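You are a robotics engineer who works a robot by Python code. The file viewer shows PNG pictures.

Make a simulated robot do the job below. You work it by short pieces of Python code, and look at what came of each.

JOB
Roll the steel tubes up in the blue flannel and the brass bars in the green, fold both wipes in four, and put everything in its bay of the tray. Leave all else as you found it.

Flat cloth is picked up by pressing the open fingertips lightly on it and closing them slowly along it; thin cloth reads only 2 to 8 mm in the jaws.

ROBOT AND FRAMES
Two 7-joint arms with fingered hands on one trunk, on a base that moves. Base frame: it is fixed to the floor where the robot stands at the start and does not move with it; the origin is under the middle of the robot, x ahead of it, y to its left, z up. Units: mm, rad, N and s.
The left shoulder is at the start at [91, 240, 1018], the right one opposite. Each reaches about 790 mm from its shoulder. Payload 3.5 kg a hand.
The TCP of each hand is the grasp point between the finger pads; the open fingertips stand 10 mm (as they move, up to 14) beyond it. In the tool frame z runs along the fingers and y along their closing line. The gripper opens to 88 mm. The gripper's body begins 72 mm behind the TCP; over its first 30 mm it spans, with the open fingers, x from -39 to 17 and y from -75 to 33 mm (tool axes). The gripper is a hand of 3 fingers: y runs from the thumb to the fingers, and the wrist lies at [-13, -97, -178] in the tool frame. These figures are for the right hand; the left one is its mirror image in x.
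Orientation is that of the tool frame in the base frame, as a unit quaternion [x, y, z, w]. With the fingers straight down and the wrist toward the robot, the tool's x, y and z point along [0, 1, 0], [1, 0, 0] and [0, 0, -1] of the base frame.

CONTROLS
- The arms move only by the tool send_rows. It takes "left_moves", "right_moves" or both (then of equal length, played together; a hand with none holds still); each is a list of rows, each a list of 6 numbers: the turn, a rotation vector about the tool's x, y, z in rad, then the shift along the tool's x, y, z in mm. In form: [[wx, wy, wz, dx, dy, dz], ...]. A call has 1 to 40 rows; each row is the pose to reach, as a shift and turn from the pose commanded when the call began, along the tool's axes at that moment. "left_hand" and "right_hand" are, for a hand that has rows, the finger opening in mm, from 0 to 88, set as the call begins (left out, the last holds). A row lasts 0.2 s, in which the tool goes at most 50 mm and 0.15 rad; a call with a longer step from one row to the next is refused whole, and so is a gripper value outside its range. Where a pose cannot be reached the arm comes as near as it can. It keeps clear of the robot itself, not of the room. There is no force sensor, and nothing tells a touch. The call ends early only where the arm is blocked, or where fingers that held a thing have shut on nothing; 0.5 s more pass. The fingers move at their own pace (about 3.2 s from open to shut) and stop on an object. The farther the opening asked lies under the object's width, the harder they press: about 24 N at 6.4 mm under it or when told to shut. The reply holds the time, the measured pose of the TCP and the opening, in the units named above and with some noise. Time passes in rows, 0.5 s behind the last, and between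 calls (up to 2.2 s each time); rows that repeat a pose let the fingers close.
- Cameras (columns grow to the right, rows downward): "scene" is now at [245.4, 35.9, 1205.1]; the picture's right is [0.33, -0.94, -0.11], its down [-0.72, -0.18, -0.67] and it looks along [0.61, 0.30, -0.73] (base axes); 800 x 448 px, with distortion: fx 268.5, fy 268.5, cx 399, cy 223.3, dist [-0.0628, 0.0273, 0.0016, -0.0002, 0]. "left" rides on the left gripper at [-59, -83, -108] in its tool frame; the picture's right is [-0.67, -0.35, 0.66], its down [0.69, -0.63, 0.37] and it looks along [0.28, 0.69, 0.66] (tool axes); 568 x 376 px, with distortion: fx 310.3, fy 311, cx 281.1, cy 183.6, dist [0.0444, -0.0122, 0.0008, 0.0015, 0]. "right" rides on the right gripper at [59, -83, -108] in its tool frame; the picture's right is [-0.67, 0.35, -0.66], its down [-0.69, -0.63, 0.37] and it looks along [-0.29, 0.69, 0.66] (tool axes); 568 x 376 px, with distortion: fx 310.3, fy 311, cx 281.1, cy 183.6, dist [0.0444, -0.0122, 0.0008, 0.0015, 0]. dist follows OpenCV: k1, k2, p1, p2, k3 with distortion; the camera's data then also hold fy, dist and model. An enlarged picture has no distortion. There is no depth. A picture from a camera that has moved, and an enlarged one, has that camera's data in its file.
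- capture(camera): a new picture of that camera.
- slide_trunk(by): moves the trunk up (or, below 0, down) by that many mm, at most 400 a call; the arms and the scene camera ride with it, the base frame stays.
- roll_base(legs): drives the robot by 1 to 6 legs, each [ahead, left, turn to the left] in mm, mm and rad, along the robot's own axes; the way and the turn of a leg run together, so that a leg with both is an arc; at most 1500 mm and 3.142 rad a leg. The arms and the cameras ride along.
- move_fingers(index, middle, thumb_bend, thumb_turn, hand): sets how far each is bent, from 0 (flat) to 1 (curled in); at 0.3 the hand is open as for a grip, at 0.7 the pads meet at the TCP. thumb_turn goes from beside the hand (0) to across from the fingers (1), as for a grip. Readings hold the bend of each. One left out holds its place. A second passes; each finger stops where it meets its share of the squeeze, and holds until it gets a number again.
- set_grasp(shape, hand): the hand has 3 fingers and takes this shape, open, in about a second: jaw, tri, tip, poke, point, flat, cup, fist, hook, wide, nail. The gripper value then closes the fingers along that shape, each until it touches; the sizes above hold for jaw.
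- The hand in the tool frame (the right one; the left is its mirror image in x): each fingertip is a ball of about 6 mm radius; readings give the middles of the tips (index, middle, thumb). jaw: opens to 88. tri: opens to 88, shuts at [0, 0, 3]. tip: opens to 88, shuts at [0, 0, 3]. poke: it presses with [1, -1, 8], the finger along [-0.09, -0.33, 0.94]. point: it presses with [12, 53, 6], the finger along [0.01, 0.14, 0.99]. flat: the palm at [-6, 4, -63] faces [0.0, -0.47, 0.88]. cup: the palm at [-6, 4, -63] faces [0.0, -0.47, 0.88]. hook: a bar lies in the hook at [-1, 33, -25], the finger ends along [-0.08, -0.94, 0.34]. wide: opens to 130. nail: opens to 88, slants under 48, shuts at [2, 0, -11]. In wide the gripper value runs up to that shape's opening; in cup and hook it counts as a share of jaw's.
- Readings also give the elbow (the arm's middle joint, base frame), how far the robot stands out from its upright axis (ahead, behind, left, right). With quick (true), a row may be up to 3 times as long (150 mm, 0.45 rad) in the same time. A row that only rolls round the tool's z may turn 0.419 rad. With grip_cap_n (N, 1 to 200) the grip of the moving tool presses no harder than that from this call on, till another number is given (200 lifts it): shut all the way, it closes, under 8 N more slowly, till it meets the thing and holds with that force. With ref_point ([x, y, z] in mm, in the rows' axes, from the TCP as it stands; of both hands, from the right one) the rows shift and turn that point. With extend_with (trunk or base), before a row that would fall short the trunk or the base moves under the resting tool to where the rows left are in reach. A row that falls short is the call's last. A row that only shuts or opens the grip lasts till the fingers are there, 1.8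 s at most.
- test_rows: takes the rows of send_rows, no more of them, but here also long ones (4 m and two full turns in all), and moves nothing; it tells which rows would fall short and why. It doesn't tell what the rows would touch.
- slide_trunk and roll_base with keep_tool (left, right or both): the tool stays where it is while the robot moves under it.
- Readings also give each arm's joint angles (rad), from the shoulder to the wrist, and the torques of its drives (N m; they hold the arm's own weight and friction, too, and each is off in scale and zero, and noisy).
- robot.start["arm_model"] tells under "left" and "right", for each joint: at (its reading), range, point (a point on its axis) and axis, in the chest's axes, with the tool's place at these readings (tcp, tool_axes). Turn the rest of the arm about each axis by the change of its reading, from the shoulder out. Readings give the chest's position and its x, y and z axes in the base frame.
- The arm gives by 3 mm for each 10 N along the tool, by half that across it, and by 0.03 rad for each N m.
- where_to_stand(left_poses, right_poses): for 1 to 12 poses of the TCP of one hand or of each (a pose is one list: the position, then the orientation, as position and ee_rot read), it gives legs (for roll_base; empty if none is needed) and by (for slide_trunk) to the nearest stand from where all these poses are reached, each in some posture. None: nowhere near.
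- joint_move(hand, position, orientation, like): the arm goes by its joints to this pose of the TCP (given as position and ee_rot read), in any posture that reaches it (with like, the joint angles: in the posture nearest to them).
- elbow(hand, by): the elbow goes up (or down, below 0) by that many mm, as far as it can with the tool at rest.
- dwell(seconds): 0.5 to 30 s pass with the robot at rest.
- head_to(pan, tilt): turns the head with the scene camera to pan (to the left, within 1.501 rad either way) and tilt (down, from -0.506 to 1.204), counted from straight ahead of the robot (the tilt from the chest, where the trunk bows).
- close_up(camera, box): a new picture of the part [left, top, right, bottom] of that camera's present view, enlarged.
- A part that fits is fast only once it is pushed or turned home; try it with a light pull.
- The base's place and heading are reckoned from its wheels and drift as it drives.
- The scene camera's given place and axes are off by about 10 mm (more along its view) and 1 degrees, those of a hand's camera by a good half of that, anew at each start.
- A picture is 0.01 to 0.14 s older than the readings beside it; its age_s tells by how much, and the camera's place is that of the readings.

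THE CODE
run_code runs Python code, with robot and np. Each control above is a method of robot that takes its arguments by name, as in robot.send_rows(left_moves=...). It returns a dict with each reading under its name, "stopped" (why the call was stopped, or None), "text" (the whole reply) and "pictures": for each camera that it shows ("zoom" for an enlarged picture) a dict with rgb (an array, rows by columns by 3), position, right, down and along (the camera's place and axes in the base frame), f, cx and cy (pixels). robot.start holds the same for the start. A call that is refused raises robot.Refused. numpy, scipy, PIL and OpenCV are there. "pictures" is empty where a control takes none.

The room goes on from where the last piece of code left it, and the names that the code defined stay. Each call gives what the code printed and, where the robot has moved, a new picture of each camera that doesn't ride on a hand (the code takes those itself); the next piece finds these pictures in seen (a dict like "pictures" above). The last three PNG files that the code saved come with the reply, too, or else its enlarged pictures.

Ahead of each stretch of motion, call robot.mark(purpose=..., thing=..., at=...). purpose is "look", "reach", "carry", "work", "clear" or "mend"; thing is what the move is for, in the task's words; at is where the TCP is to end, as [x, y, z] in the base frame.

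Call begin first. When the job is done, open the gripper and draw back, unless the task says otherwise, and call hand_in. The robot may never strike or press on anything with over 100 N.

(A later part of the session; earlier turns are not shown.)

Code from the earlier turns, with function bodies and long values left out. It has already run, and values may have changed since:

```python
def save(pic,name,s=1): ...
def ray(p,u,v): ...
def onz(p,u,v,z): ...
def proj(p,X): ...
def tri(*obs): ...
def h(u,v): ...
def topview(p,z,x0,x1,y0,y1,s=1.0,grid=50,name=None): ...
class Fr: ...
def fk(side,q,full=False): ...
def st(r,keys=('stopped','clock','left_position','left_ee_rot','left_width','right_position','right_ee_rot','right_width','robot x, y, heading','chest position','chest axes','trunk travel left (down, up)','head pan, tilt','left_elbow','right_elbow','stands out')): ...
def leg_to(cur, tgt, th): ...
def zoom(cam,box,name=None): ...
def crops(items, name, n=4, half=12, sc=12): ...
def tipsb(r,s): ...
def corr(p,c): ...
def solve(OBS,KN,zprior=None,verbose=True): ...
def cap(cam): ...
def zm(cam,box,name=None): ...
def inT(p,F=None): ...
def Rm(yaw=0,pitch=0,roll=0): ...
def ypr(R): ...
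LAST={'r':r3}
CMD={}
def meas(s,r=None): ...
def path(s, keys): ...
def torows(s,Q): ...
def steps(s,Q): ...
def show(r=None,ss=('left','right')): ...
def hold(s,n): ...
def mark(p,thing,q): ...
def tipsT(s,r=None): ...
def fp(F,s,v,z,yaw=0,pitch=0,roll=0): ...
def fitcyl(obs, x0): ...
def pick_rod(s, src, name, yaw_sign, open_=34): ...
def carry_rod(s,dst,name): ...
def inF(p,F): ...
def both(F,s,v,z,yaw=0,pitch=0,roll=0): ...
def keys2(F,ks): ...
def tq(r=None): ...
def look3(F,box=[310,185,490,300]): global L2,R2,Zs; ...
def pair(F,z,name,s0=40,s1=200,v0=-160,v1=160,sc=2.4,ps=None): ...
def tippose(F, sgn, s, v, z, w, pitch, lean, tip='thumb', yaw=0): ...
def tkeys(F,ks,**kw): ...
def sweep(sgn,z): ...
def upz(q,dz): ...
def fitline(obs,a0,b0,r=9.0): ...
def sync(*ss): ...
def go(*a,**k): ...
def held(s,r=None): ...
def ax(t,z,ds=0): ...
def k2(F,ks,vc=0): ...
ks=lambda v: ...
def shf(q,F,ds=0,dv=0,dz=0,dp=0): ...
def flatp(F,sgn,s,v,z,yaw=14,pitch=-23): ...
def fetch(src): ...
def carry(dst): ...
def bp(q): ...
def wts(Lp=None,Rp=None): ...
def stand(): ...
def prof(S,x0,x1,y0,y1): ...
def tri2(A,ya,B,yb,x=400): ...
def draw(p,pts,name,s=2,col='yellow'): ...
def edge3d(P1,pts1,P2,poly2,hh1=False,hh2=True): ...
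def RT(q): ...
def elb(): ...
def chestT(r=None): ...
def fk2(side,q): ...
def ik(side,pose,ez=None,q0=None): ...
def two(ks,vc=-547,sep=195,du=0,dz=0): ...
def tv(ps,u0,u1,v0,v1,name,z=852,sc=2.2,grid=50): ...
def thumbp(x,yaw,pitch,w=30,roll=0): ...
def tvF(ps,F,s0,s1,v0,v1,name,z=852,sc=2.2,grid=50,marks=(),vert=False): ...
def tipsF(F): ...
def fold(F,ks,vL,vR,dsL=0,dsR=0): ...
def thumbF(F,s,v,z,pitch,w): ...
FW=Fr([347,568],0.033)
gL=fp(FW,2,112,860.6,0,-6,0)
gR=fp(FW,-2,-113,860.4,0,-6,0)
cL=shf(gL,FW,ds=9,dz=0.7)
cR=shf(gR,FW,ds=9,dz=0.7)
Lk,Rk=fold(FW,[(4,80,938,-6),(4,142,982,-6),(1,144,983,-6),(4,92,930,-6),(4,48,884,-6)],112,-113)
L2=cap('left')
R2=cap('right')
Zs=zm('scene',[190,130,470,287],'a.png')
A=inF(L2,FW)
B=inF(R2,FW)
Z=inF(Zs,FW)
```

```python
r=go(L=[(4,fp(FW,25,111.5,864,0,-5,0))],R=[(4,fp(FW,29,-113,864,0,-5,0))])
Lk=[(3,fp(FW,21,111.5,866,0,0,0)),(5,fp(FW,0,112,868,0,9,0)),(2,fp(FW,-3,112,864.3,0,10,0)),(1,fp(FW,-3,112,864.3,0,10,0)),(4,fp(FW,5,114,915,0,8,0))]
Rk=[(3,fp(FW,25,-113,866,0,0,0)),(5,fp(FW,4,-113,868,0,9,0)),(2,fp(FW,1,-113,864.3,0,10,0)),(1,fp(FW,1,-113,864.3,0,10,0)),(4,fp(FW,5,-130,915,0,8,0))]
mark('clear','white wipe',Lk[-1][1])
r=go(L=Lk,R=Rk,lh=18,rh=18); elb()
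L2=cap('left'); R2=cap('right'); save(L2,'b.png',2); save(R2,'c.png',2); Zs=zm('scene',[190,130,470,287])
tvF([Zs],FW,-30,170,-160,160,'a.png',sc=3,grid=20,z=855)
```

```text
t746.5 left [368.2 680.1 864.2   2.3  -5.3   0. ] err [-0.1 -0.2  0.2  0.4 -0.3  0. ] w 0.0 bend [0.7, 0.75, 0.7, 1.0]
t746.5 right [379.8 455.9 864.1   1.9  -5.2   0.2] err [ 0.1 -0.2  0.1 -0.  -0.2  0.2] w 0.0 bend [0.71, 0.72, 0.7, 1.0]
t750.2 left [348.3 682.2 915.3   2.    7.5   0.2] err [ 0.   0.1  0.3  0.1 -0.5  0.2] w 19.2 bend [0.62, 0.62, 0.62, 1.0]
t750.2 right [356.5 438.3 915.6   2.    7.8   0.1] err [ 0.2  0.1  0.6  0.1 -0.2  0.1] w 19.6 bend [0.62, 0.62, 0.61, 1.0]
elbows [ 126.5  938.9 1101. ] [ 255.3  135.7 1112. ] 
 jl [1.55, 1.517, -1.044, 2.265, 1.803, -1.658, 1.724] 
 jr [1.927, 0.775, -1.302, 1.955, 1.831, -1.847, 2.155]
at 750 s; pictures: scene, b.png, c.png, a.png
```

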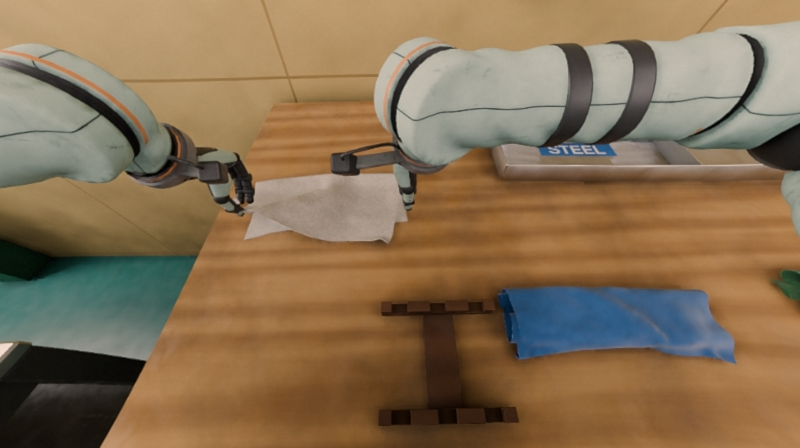

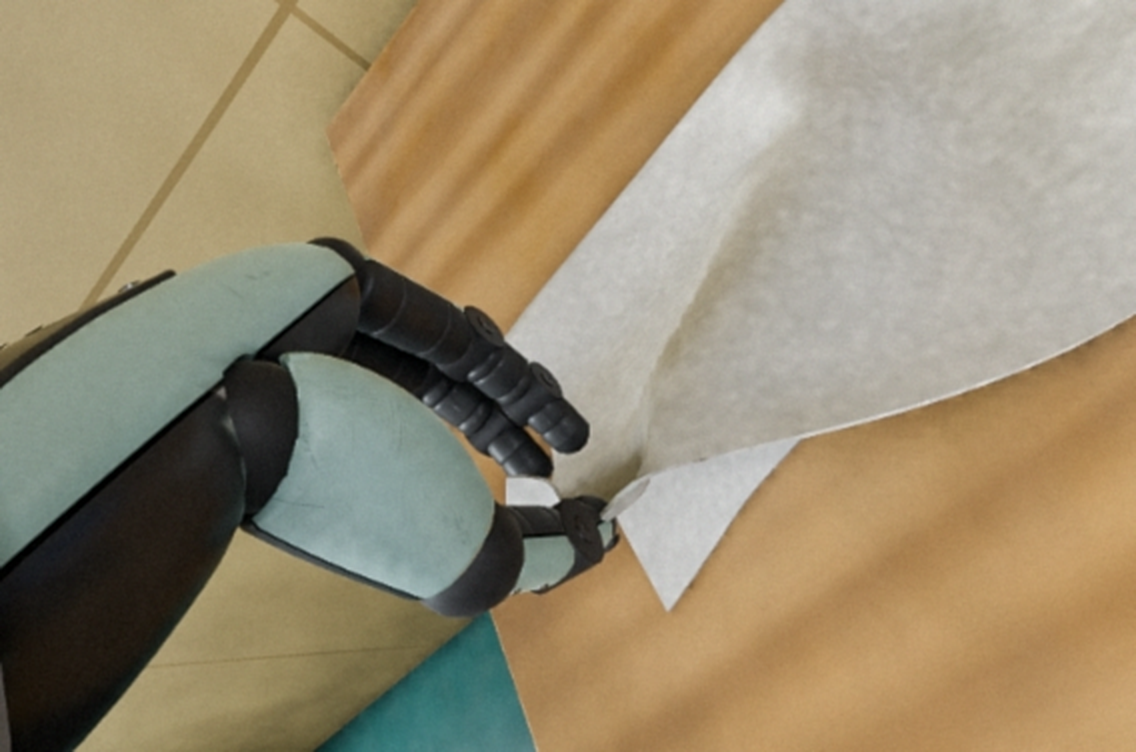

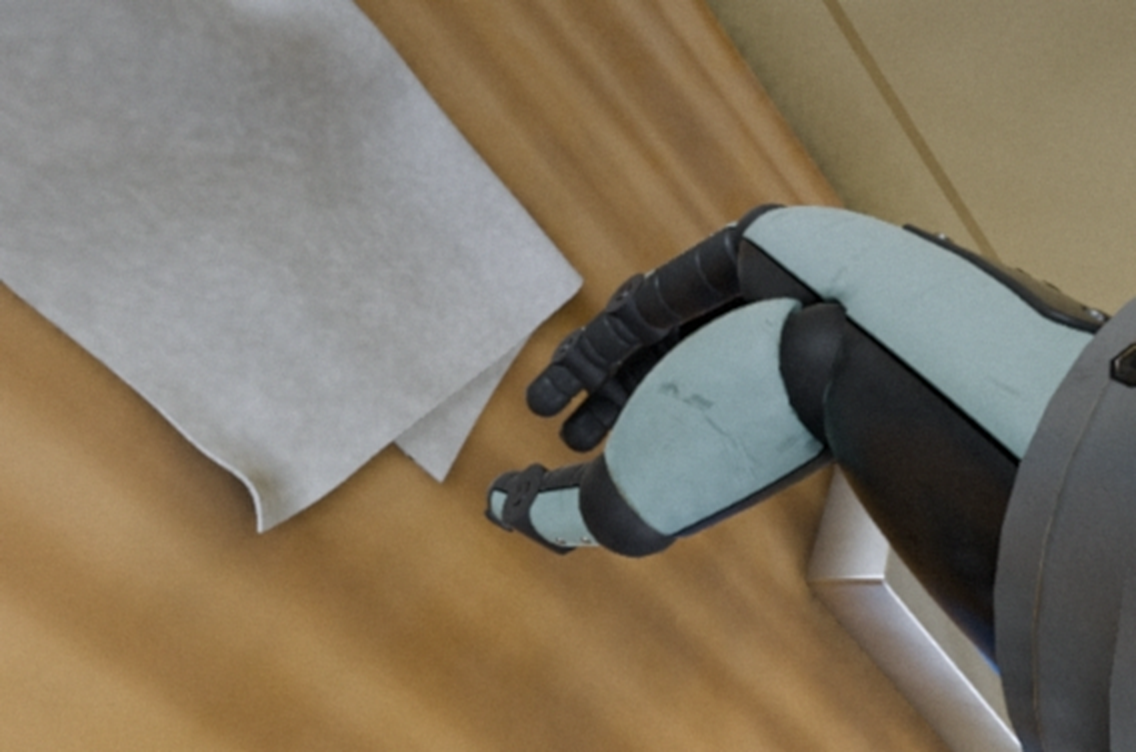

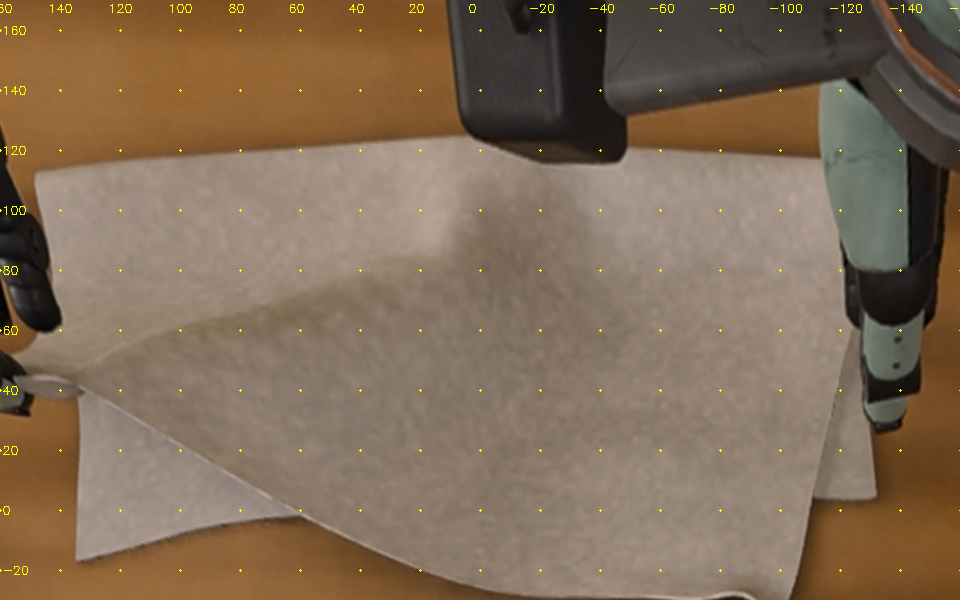

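```python
za=zm('left',[235,215,355,294]); save(za,'b.png',2)
zs=zm('scene',[205,175,305,231],'a.png'); print(LAST['r']['left_fingertips'],np.array(tipsF(FW)))
```

```text
[[-3.9, 14.8, 2.5], [10.0, 14.9, 3.6], [-0.3, -12.6, 0.4]] [[  19.4  110.3  910.9]
 [  19.3  124.2  909.8]
 [  -7.5  113.8  916.6]
 [  19.4 -124.9  910.8]
 [  19.5 -138.5  910.3]
 [ -10.9 -130.2  915.7]]
at 750 s; pictures: b.png, a.png
```

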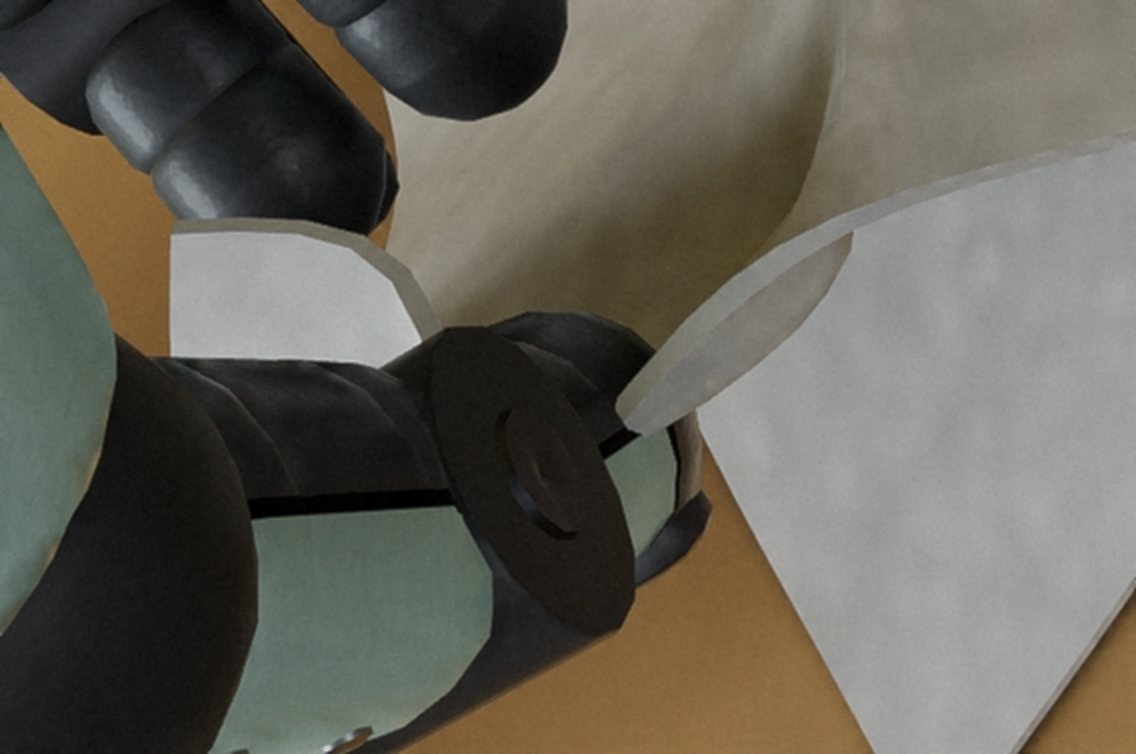

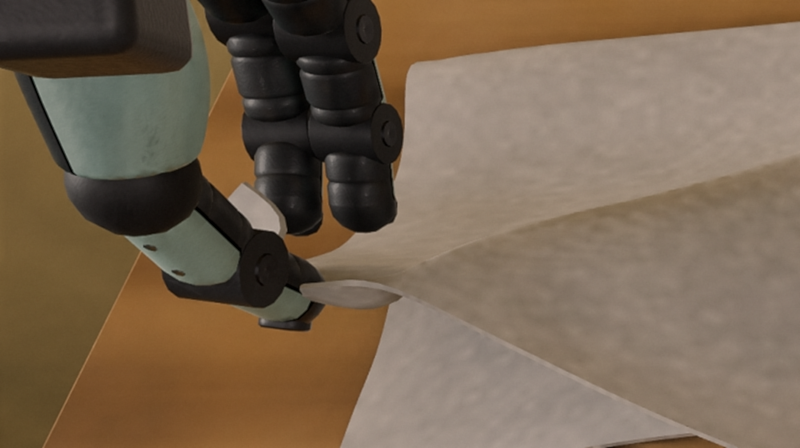

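```python
Zs=zm('scene',[300,170,450,254],'b.png'); Z=inF(Zs,FW); B=inF(R2,FW); A=inF(L2,FW)
print('bottom NL',onz(A,*h(669,611),852),'NR',onz(B,*h(442,483),852),'crease R',onz(B,*h(582,285),856))
tvF([R2,Zs],FW,-60,40,-150,-30,'a.png',sc=4.5,grid=20,z=857)
```

```text
bottom NL [-14.1 136.9 852. ] NR [   6.6 -132.4  852. ] crease R [ 113.  -131.9  856. ]
at 750 s; pictures: b.png, a.png
```

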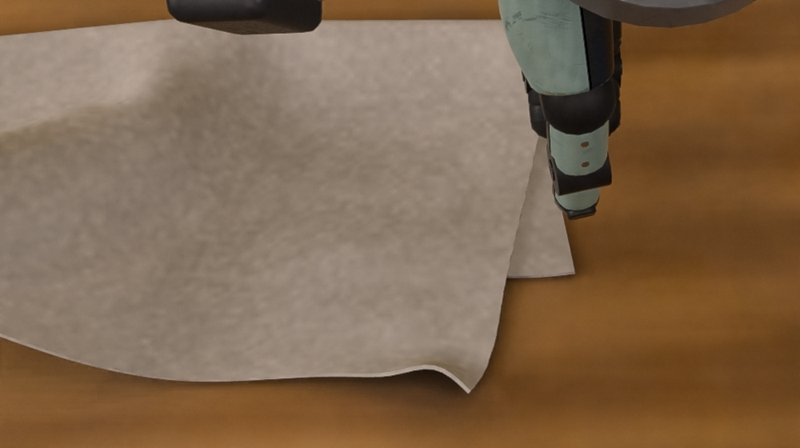

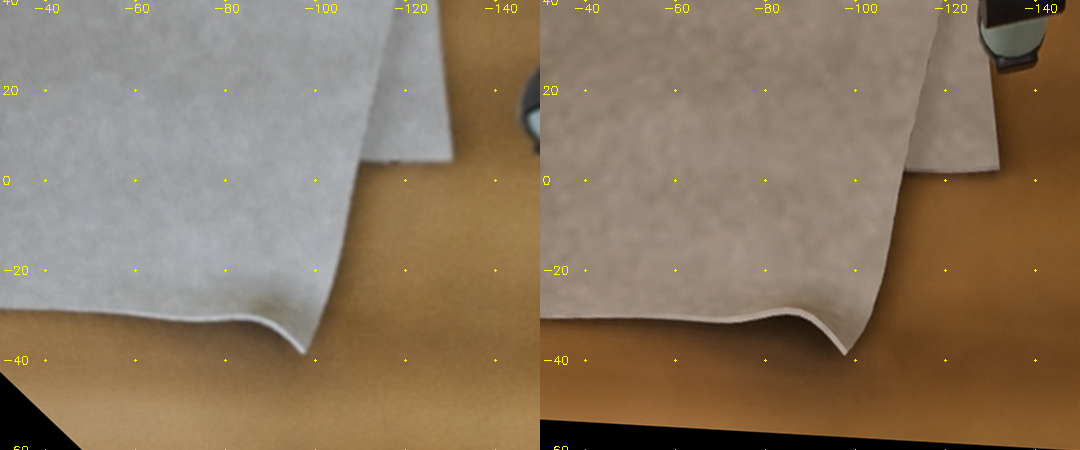

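```python
gR=fp(FW,-25,-83,859.6,-4,-4,0); mark('mend','white wipe',gR)
r=go(R=[(5,upz(gR,24)),(4,gR)],rh=21); print(np.array(tipsF(FW))[3:])
cR=shf(gR,FW,ds=8,dz=0.5)
r=go(R=[(4,cR),(4,cR)],rh=0,grip_cap_n=10); print(held('right'))
r=go(R=[(2,upz(cR,7)),(4,shf(cR,FW,ds=22,dv=-10,dz=36))]); print(held('right'))
L2=cap('left'); R2=cap('right'); save(L2,'b.png',2); save(R2,'c.png',2); Zs=zm('scene',[190,130,470,287],'a.png')
```

```text
t752.5 right [324.5 484.2 861.3  -2.   -3.9   0.1] err [-0.2  0.   1.7  0.1  0.1  0.1] w 21.1 bend [0.61, 0.61, 0.61, 1.0]
[[ -8.8 -79.  859.9]
 [-10.4 -92.8 859.7]
 [-42.3 -81.5 857.7]]
t754.4 right [332.8 485.  862.1  -2.   -3.9   0.1] err [0.  0.5 2.  0.1 0.1 0.1] w 0.0 bend [0.7, 0.71, 0.7, 1.0]
9.4
t756.3 right [355.2 475.1 896.8  -2.1  -3.8   0.1] err [ 0.2 -0.1  0.7  0.   0.2  0.1] w 0.0 bend [0.7, 0.71, 0.7, 1.0]
9.3
at 759 s; pictures: scene, b.png, c.png, a.png
```

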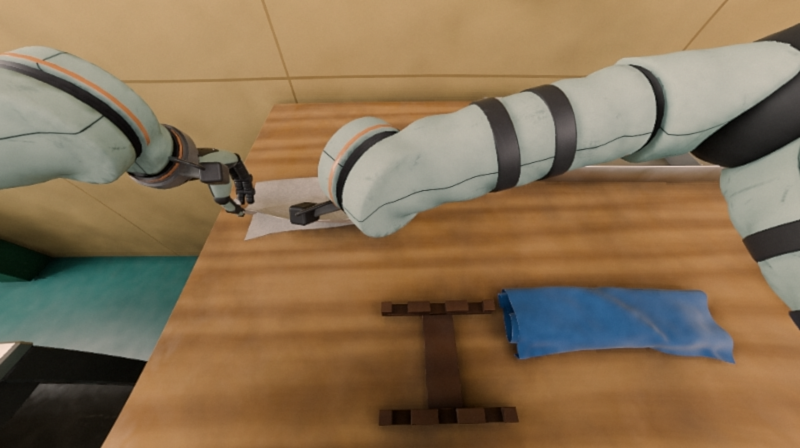

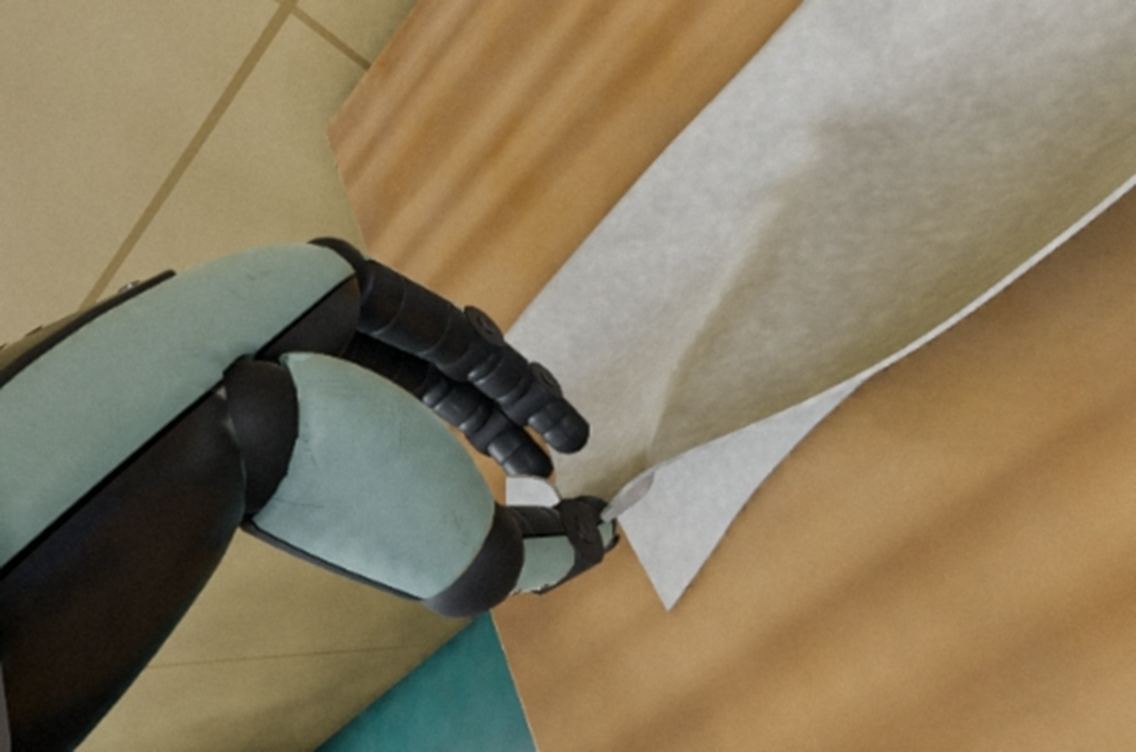

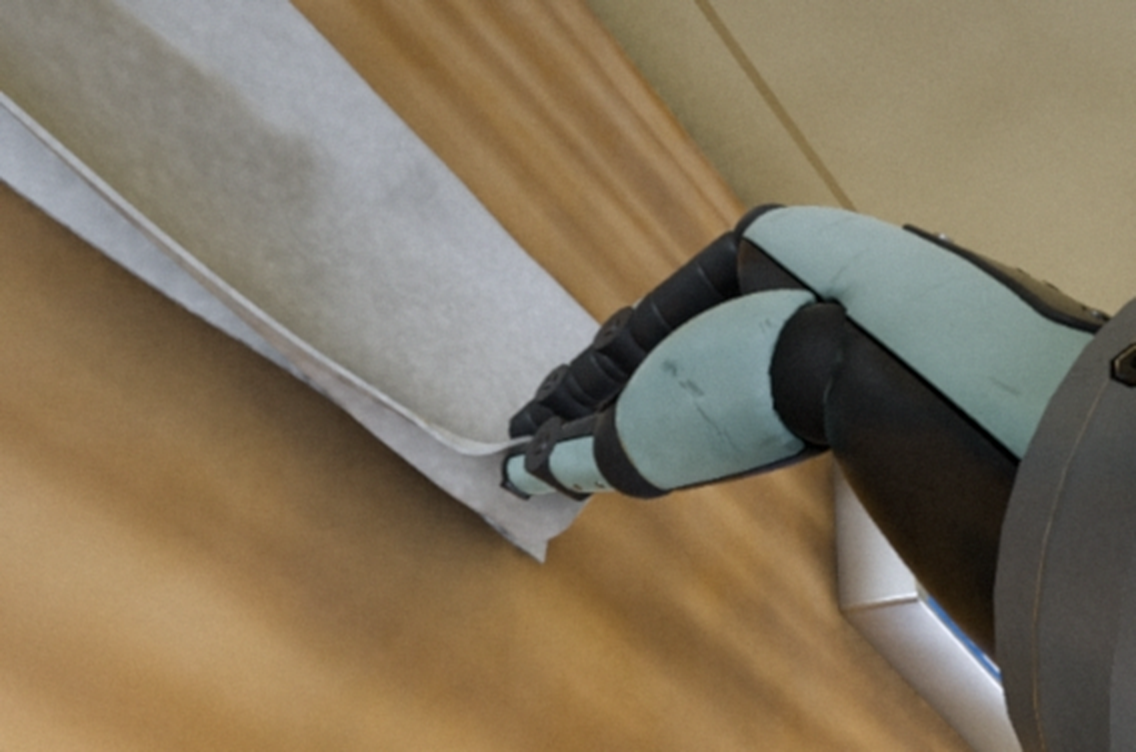

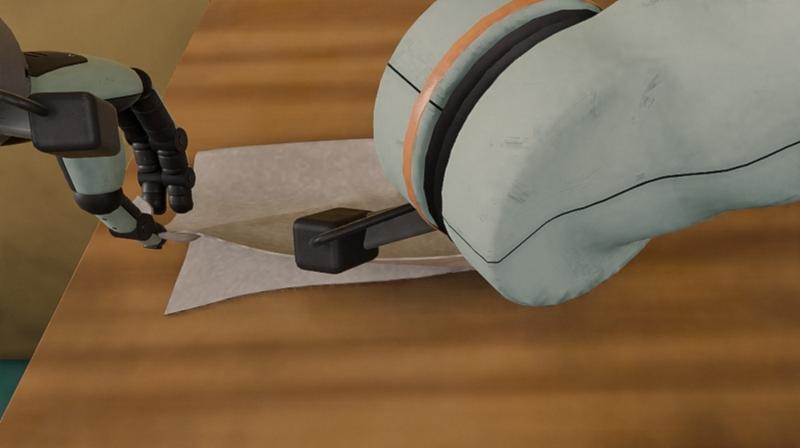

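```python
o=FW.b(np.array([-3.7,2.3,0.])); FW2=Fr([o[0],o[1]],0.110)
def lt(s,v,z,p=8): return fp(FW2,s+12.5,v,z-1,0,p,0)
Lk=[(4,lt(70,113,940)),(4,lt(136,113,987)),(1,lt(138,113,988)),(4,lt(90,113,940)),(4,lt(44,113,893))]
Rk=[(4,fp(FW2,70,-108,932,0,-4,0)),(4,fp(FW2,136,-112,980,0,-4,0)),(1,fp(FW2,138,-112,981,0,-4,0)),(4,fp(FW2,92,-112,933,0,-4,0)),(4,fp(FW2,47,-112,887,0,-4,0))]
mark('mend','white wipe',Rk[-1][1])
r=go(L=Lk,R=Rk); print(held('right')); elb()
L2=cap('left'); R2=cap('right'); save(L2,'b.png',2); save(R2,'c.png',2); Zs=zm('scene',[190,130,470,287],'a.png')
```

```text
t763.8 left [386.3 688.3 891.8   6.2   7.9  -0. ] err [-0.7 -0.4 -0.2 -0.1 -0.1 -0. ] w 17.4 bend [0.62, 0.62, 0.63, 1.0]
t763.8 right [402.3 464.6 887.5   6.4  -4.2   0.1] err [ 0.   0.6  0.5  0.1 -0.2  0.1] w 0.0 bend [0.7, 0.71, 0.7, 1.0]
9.3
elbows [ 146.8  930.2 1083. ] [ 265.   152.5 1075. ] 
 jl [1.51, 1.431, -1.073, 2.126, 1.717, -1.644, 1.724] 
 jr [1.829, 0.682, -1.323, 1.892, 1.457, -1.761, 2.079]
at 767 s; pictures: scene, b.png, c.png, a.png
```

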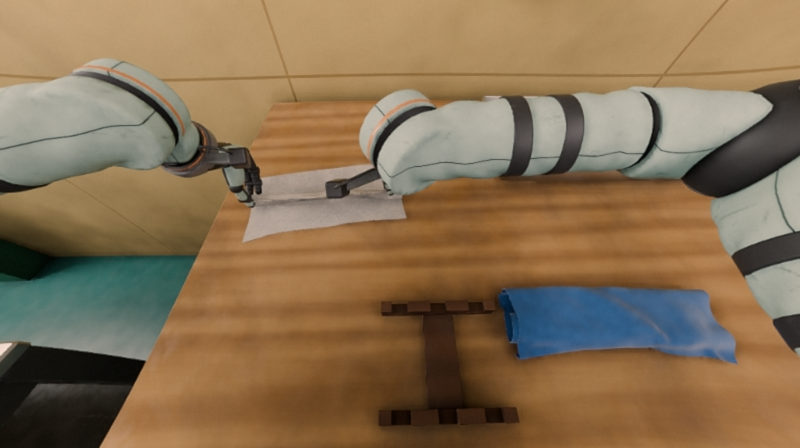

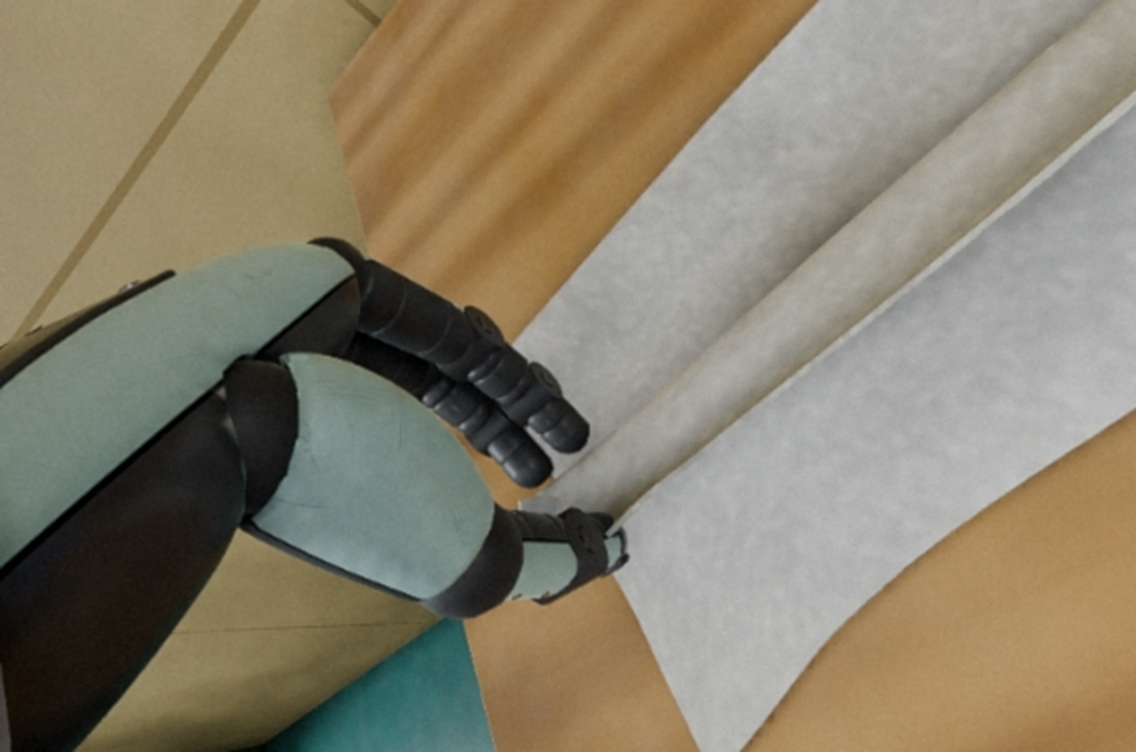

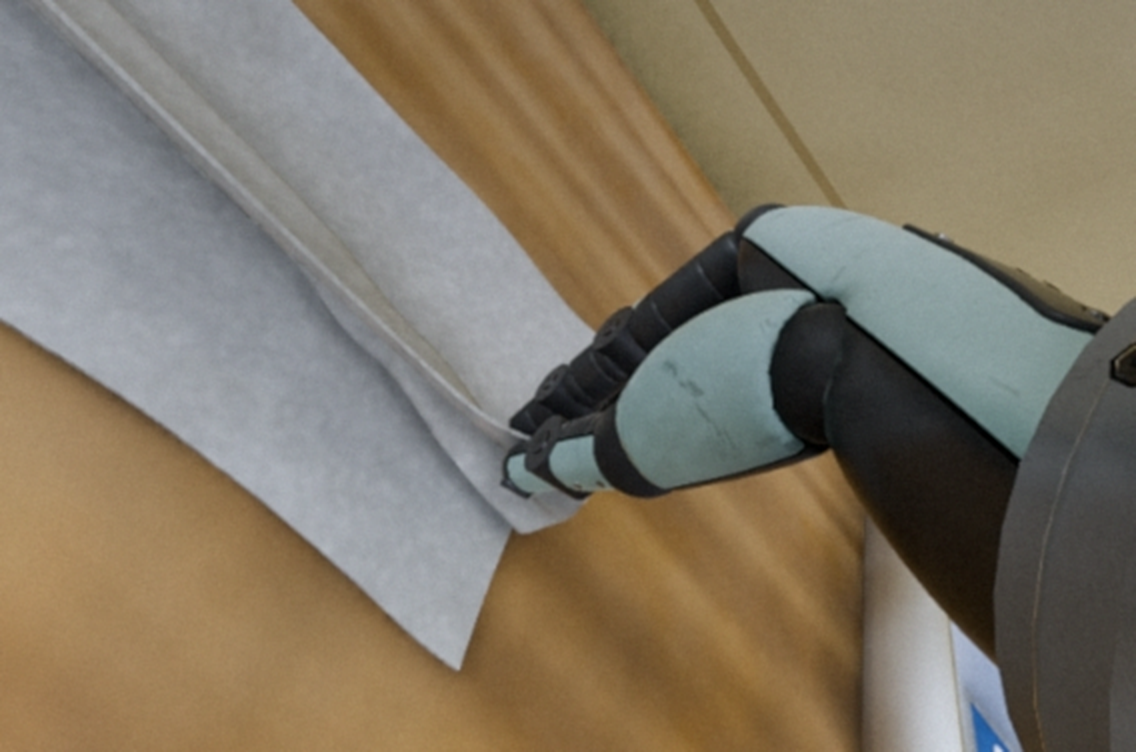

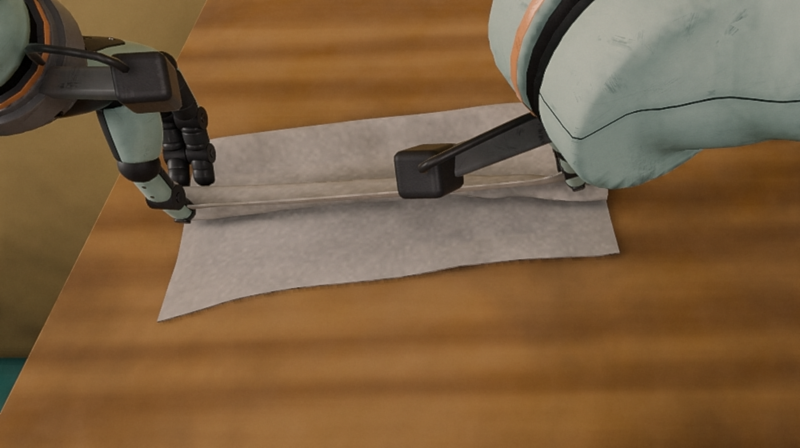

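```python
A=inF(L2,FW2); B=inF(R2,FW2); Z=inF(Zs,FW2)
print('NL',onz(Z,158,322,852),'NR',onz(B,*h(459,670),852),onz(Z,620,253,852))
print('near mid',onz(Z,250,295,852),onz(Z,380,278,852),onz(Z,500,261,852))
print('crease',onz(Z,216,139,858),onz(Z,350,121,858),onz(Z,510,103,858),onz(B,*h(590,325),858),onz(A,*h(515,342),858))
print(np.array(tipsF(FW2)))
```

```text
NL [ -7.2 135.5 852. ] NR [   6.6 -133.4  852. ] [   5.1 -133.7  852. ]
near mid [  4.5  85.6 852. ] [  6.4  10.3 852. ] [  9.1 -61.2 852. ]
crease [132. 123. 858.] [136.9  34.2 858. ] [139.5 -75.8 858. ] [ 140.1 -121.6  858. ] [133.5 120.8 858. ]
[[  70.1  108.8  887.3]
 [  70.1  122.7  886.2]
 [  39.5  112.8  891.2]
 [  51.7 -107.3  884. ]
 [  48.6 -121.2  884.2]
 [  40.9 -111.4  882.1]]
at 767 s; pictures: none, as the robot has not moved
```

```python
qL=lt(1,113,862); qR=fp(FW2,19,-111,863,0,-4,0)
r=go(L=[(4,lt(10,113,870)),(3,qL)],R=[(4,upz(shf(qR,FW2,ds=5),5)),(3,qR)]); print(np.array(tipsF(FW2)))
r=robot.move_fingers(thumb_bend=0.42,hand='left'); LAST['r']=r; show(ss=('left',)); print(np.array(tipsF(FW2)))
L2=cap('left'); save(L2,'b.png',2); za=zm('left',[215,205,375,311]); save(za,'c.png',2); Zs=zm('scene',[190,130,470,287],'a.png')
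```

```text
t769.8 left [344.5 683.9 863.    6.3   7.8  -0.1] err [ 0.2 -0.1  2.  -0.  -0.2 -0.1] w 18.9 bend [0.63, 0.62, 0.62, 1.0]
t769.8 right [374.3 462.3 863.6   6.4  -4.2   0.1] err [-0.   0.3  0.6  0.1 -0.2  0.1] w 0.0 bend [0.7, 0.71, 0.7, 1.0]
[[  27.3  108.   859.1]
 [  28.   122.9  857.4]
 [  -2.   113.   862.9]
 [  23.6 -106.5  860.1]
 [  20.5 -120.4  860.3]
 [  12.8 -110.7  858.2]]
t771.0 left [344.7 683.5 861.9   6.4   7.8  -0.2] err [ 0.4 -0.5  0.9  0.1 -0.2 -0.2] w 24.8 bend [0.67, 0.67, 0.52, 1.0]
[[  23.8  107.5  858.6]
 [  24.9  122.1  858.7]
 [ -14.1  114.6  862.4]
 [  23.4 -106.5  860.2]
 [  20.3 -120.4  860.4]
 [  12.6 -110.6  858.3]]
at 771 s; pictures: scene, b.png, c.png, a.png
```

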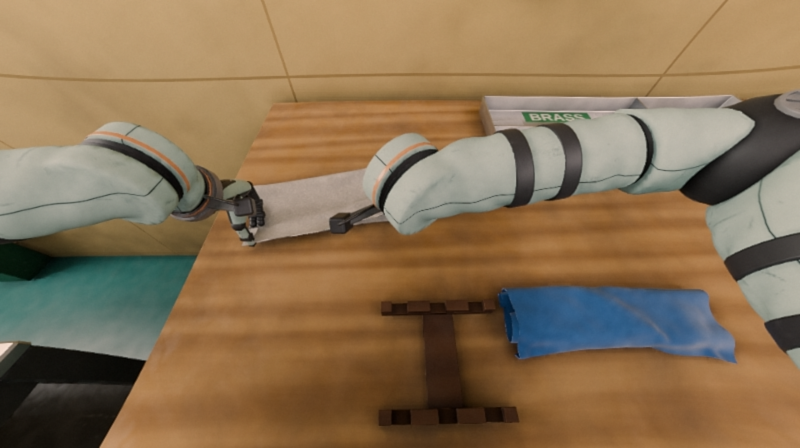

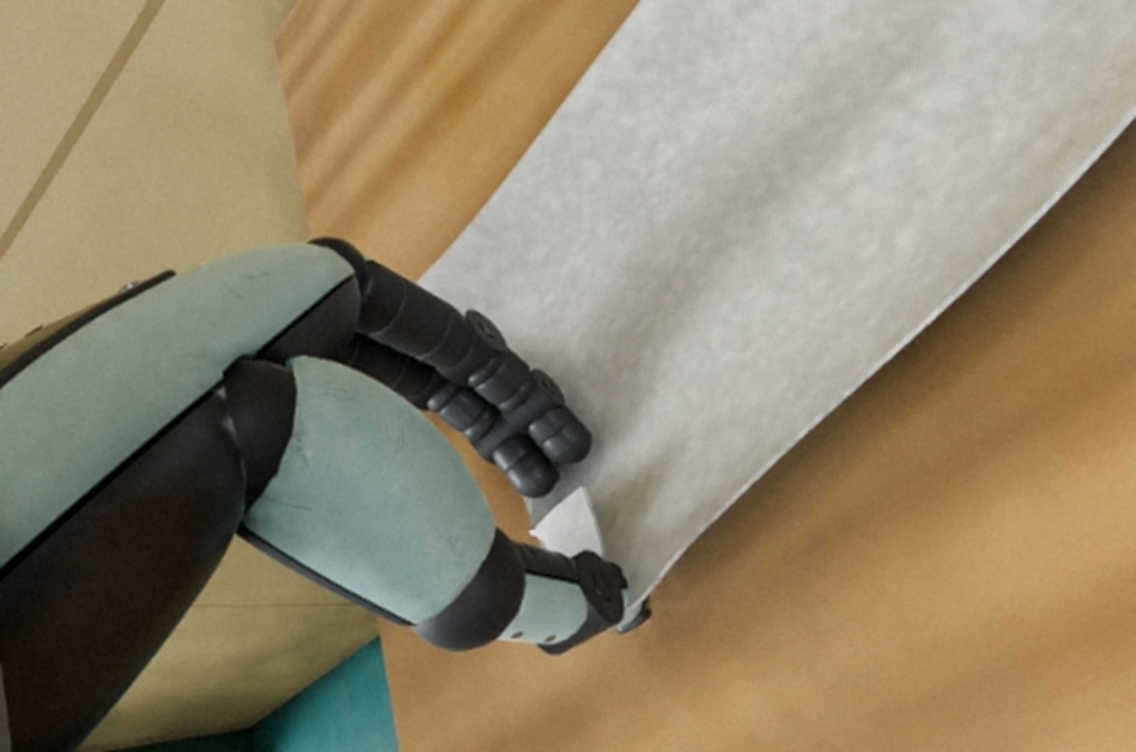

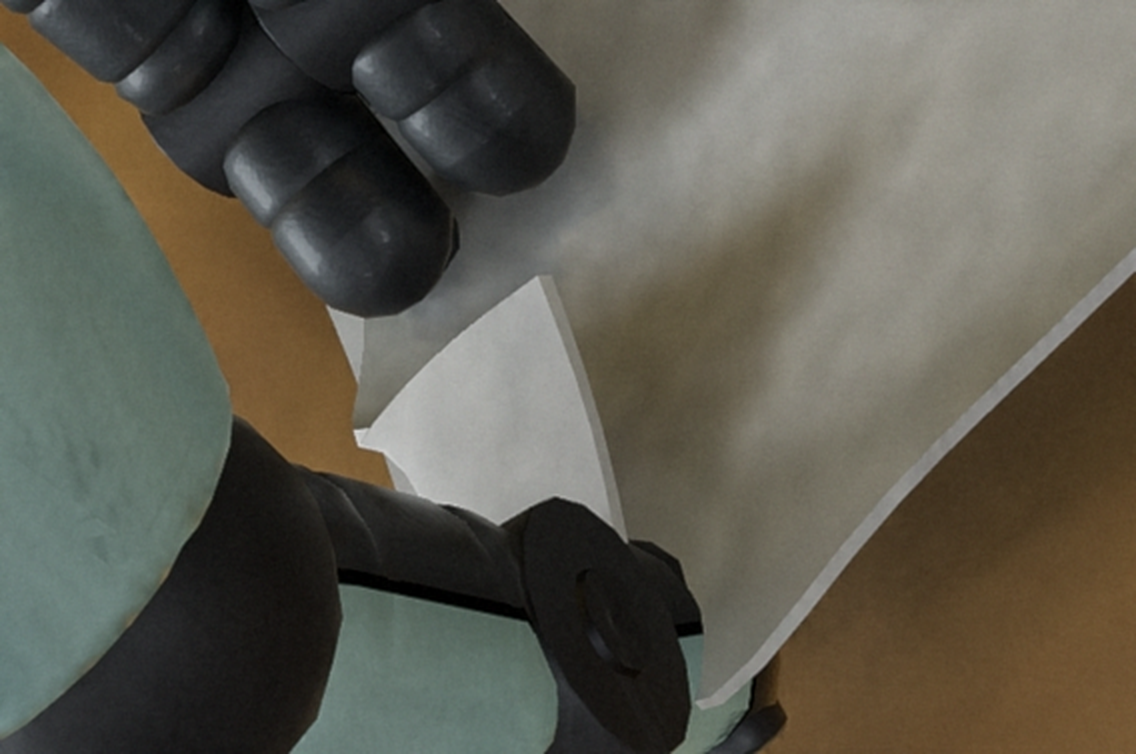

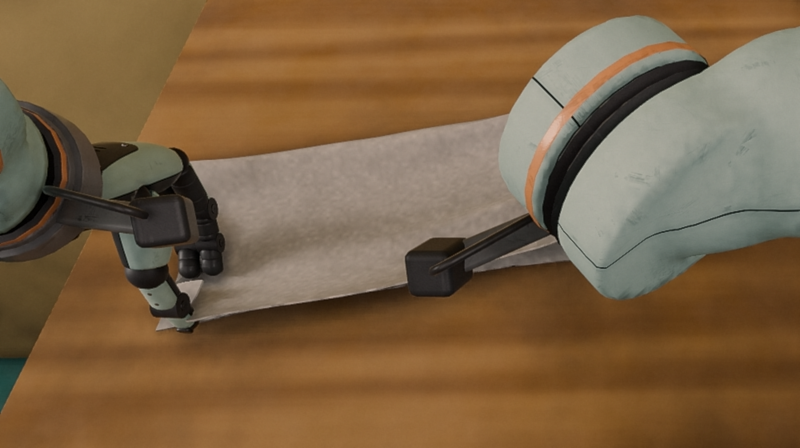

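```python
r=robot.move_fingers(index=0.62,middle=0.62,thumb_bend=0.6,hand='left'); LAST['r']=r; print(np.array(tipsF(FW2)),r['left_bend'])
def tipP(F,x,yaw,pitch,roll,off):
    q=fp(F,0,0,0,yaw,pitch,roll); p=F.b(np.array([x[0],x[1],0.])); q[:3]=np.array([p[0],p[1],x[2]])-RT(q)@np.array(off); return q
thL=[-0.3,-15,2]; midR=[-9,15,3]
a_=tipP(FW2,[3,110,880],0,14,-28,thL); b_=tipP(FW2,[30,79,920],0,20,-30,thL); c_=tipP(FW2,[34,89,938],0,20,-30,thL)
pin=tipP(FW2,[18,38,855.5],0,8,28,midR)
for s_,q_ in (('left',a_),('left',c_),('right',pin)):
    for ez in (1000,1070):
        o=ik(s_,q_,ez); print(s_,[float(x) for x in o[0]],o[1])
```

```text
[[  24.3  107.6  858.9]
 [  25.3  121.   858.6]
 [  -5.4  113.2  862.1]
 [  23.2 -106.7  860.3]
 [  20.1 -120.6  860.5]
 [  12.4 -110.8  858.4]] [0.65, 0.65, 0.59, 1.0]
left [0.72, 1.41, -0.3, 2.16, 1.78, -1.38, 1.61] [  77.3  967.1 1000. ]
left [1.03, 1.63, -0.73, 2.18, 1.76, -1.07, 1.55] [  74.7  969.  1070. ]
left [1.02, 1.28, -0.35, 1.97, 2.03, -1.69, 1.72] [ 132.5  939.3 1000. ]
left [1.28, 1.5, -0.78, 1.98, 2.05, -1.35, 1.58] [ 117.7  949.9 1070. ]
right [1.66, 0.37, -1.17, 1.71, 1.32, -1.49, 2.21] [ 268.   226.7 1000. ]
right [1.89, 0.44, -1.43, 1.71, 1.36, -1.22, 2.28] [ 271.8  228.5 1070. ]
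at 772 s; pictures: scene
```

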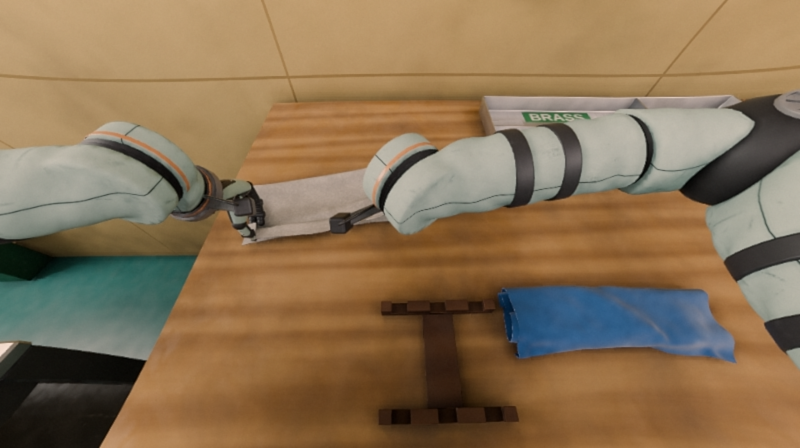

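```python
q=CMD['right'].copy()
r=go(R=[(3,shf(q,FW2,ds=-3,dz=1,dp=3)),(3,shf(q,FW2,ds=-13,dz=5,dp=8)),(3,shf(q,FW2,ds=-10,dv=6,dz=32,dp=10))],rh=18)
R2=cap('right'); save(R2,'c.png',2); L2=cap('left'); save(L2,'b.png',2)
```

```text
t774.1 right [363.8 467.3 895.5   6.4   6.    0.2] err [0.1 0.5 0.5 0.1 0.  0.2] w 18.5 bend [0.62, 0.62, 0.62, 1.0]
at 774 s; pictures: scene, c.png, b.png
```

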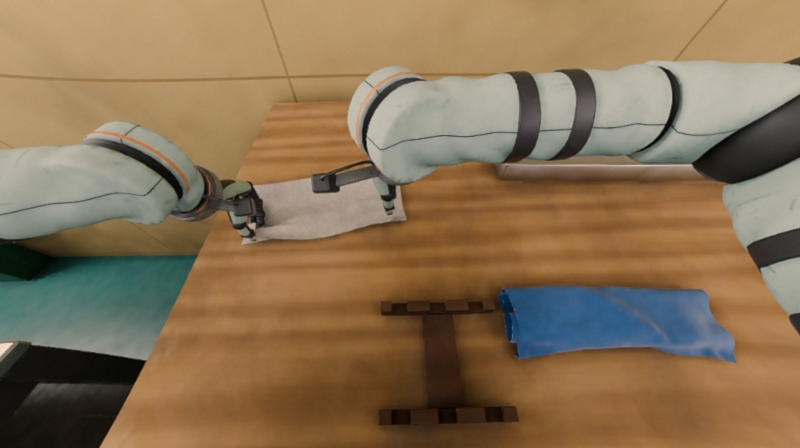

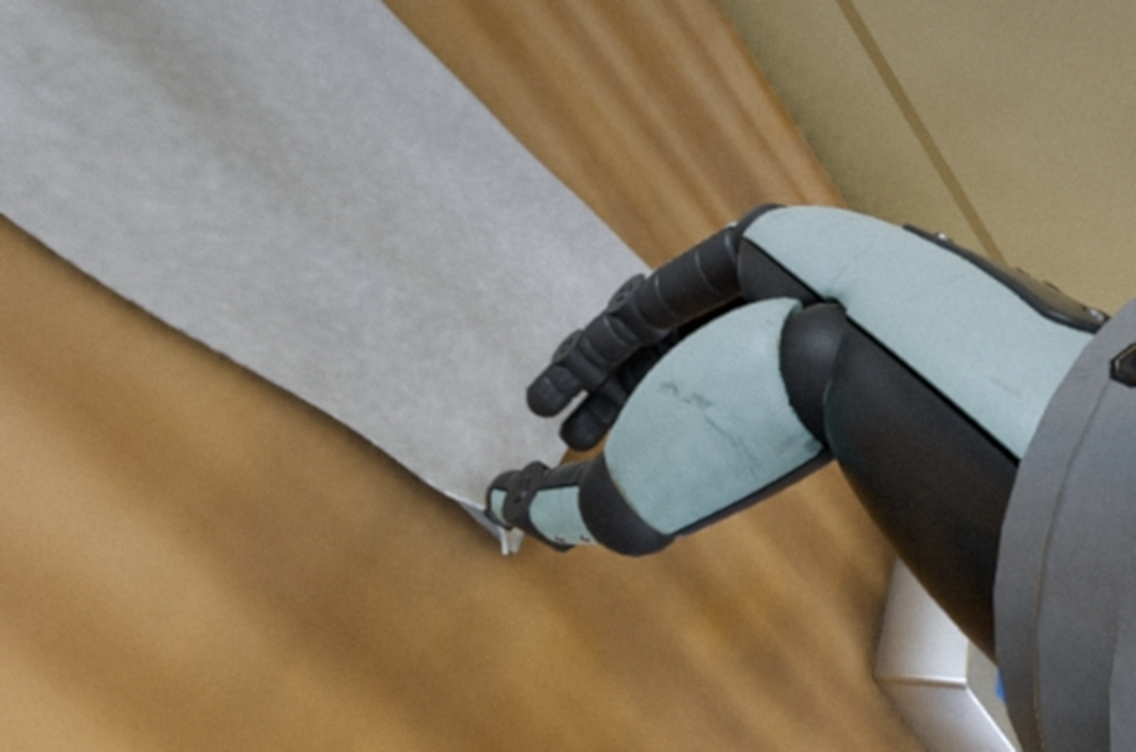

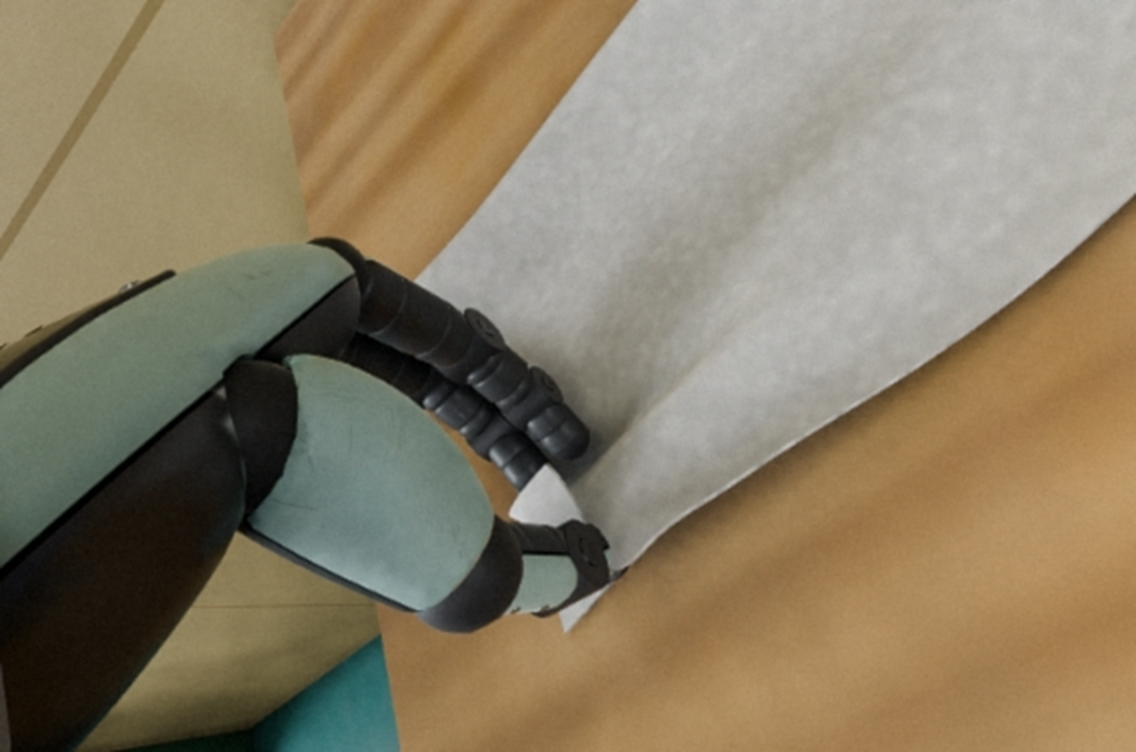

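```python
mark('mend','white wipe',pin)
r=go(L=[(2,upz(CMD['left'],7)),(8,a_),(3,a_)],R=[(5,fp(FW2,8,-45,900,0,7,13)),(5,upz(pin,26)),(3,pin)]); elb(); print(np.array(tipsF(FW2))); tq()
R2=cap('right'); save(R2,'c.png',2); L2=cap('left'); save(L2,'b.png',2); Zs=zm('scene',[200,165,360,255],'a.png')
```

```text
t777.0 left [349.  682.4 878.4   6.4  14.1 -27.9] err [ 0.1 -0.3  0.5  0.1  0.1  0.1] w 17.8 bend [0.62, 0.63, 0.59, 1.0]
t777.0 right [343.1 614.8 866.2   6.4   7.8  28. ] err [ 0.6 -0.1  1.8  0.1 -0.2  0. ] w 18.5 bend [0.62, 0.63, 0.62, 1.0]
elbows [  72.2  966.1 1093. ] [ 270.2  223.4 1018. ] 
 jl [1.223, 1.689, -0.962, 2.208, 1.758, -0.988, 1.541] 
 jr [1.712, 0.398, -1.223, 1.728, 1.332, -1.449, 2.239]
[[ 32.4 105.2 874. ]
 [ 30.1 118.6 867.2]
 [ -0.7 112.4 880. ]
 [ 19.6  50.2 863.3]
 [ 18.7  38.  857.6]
 [-11.   45.  865.2]]
[4.74, 5.17, 7.14, -0.34, -0.03, 0.33, 0.13] [11.17, 1.72, 4.83, 0.9, 0.25, 0.03, -0.02]
at 777 s; pictures: scene, c.png, b.png, a.png
```

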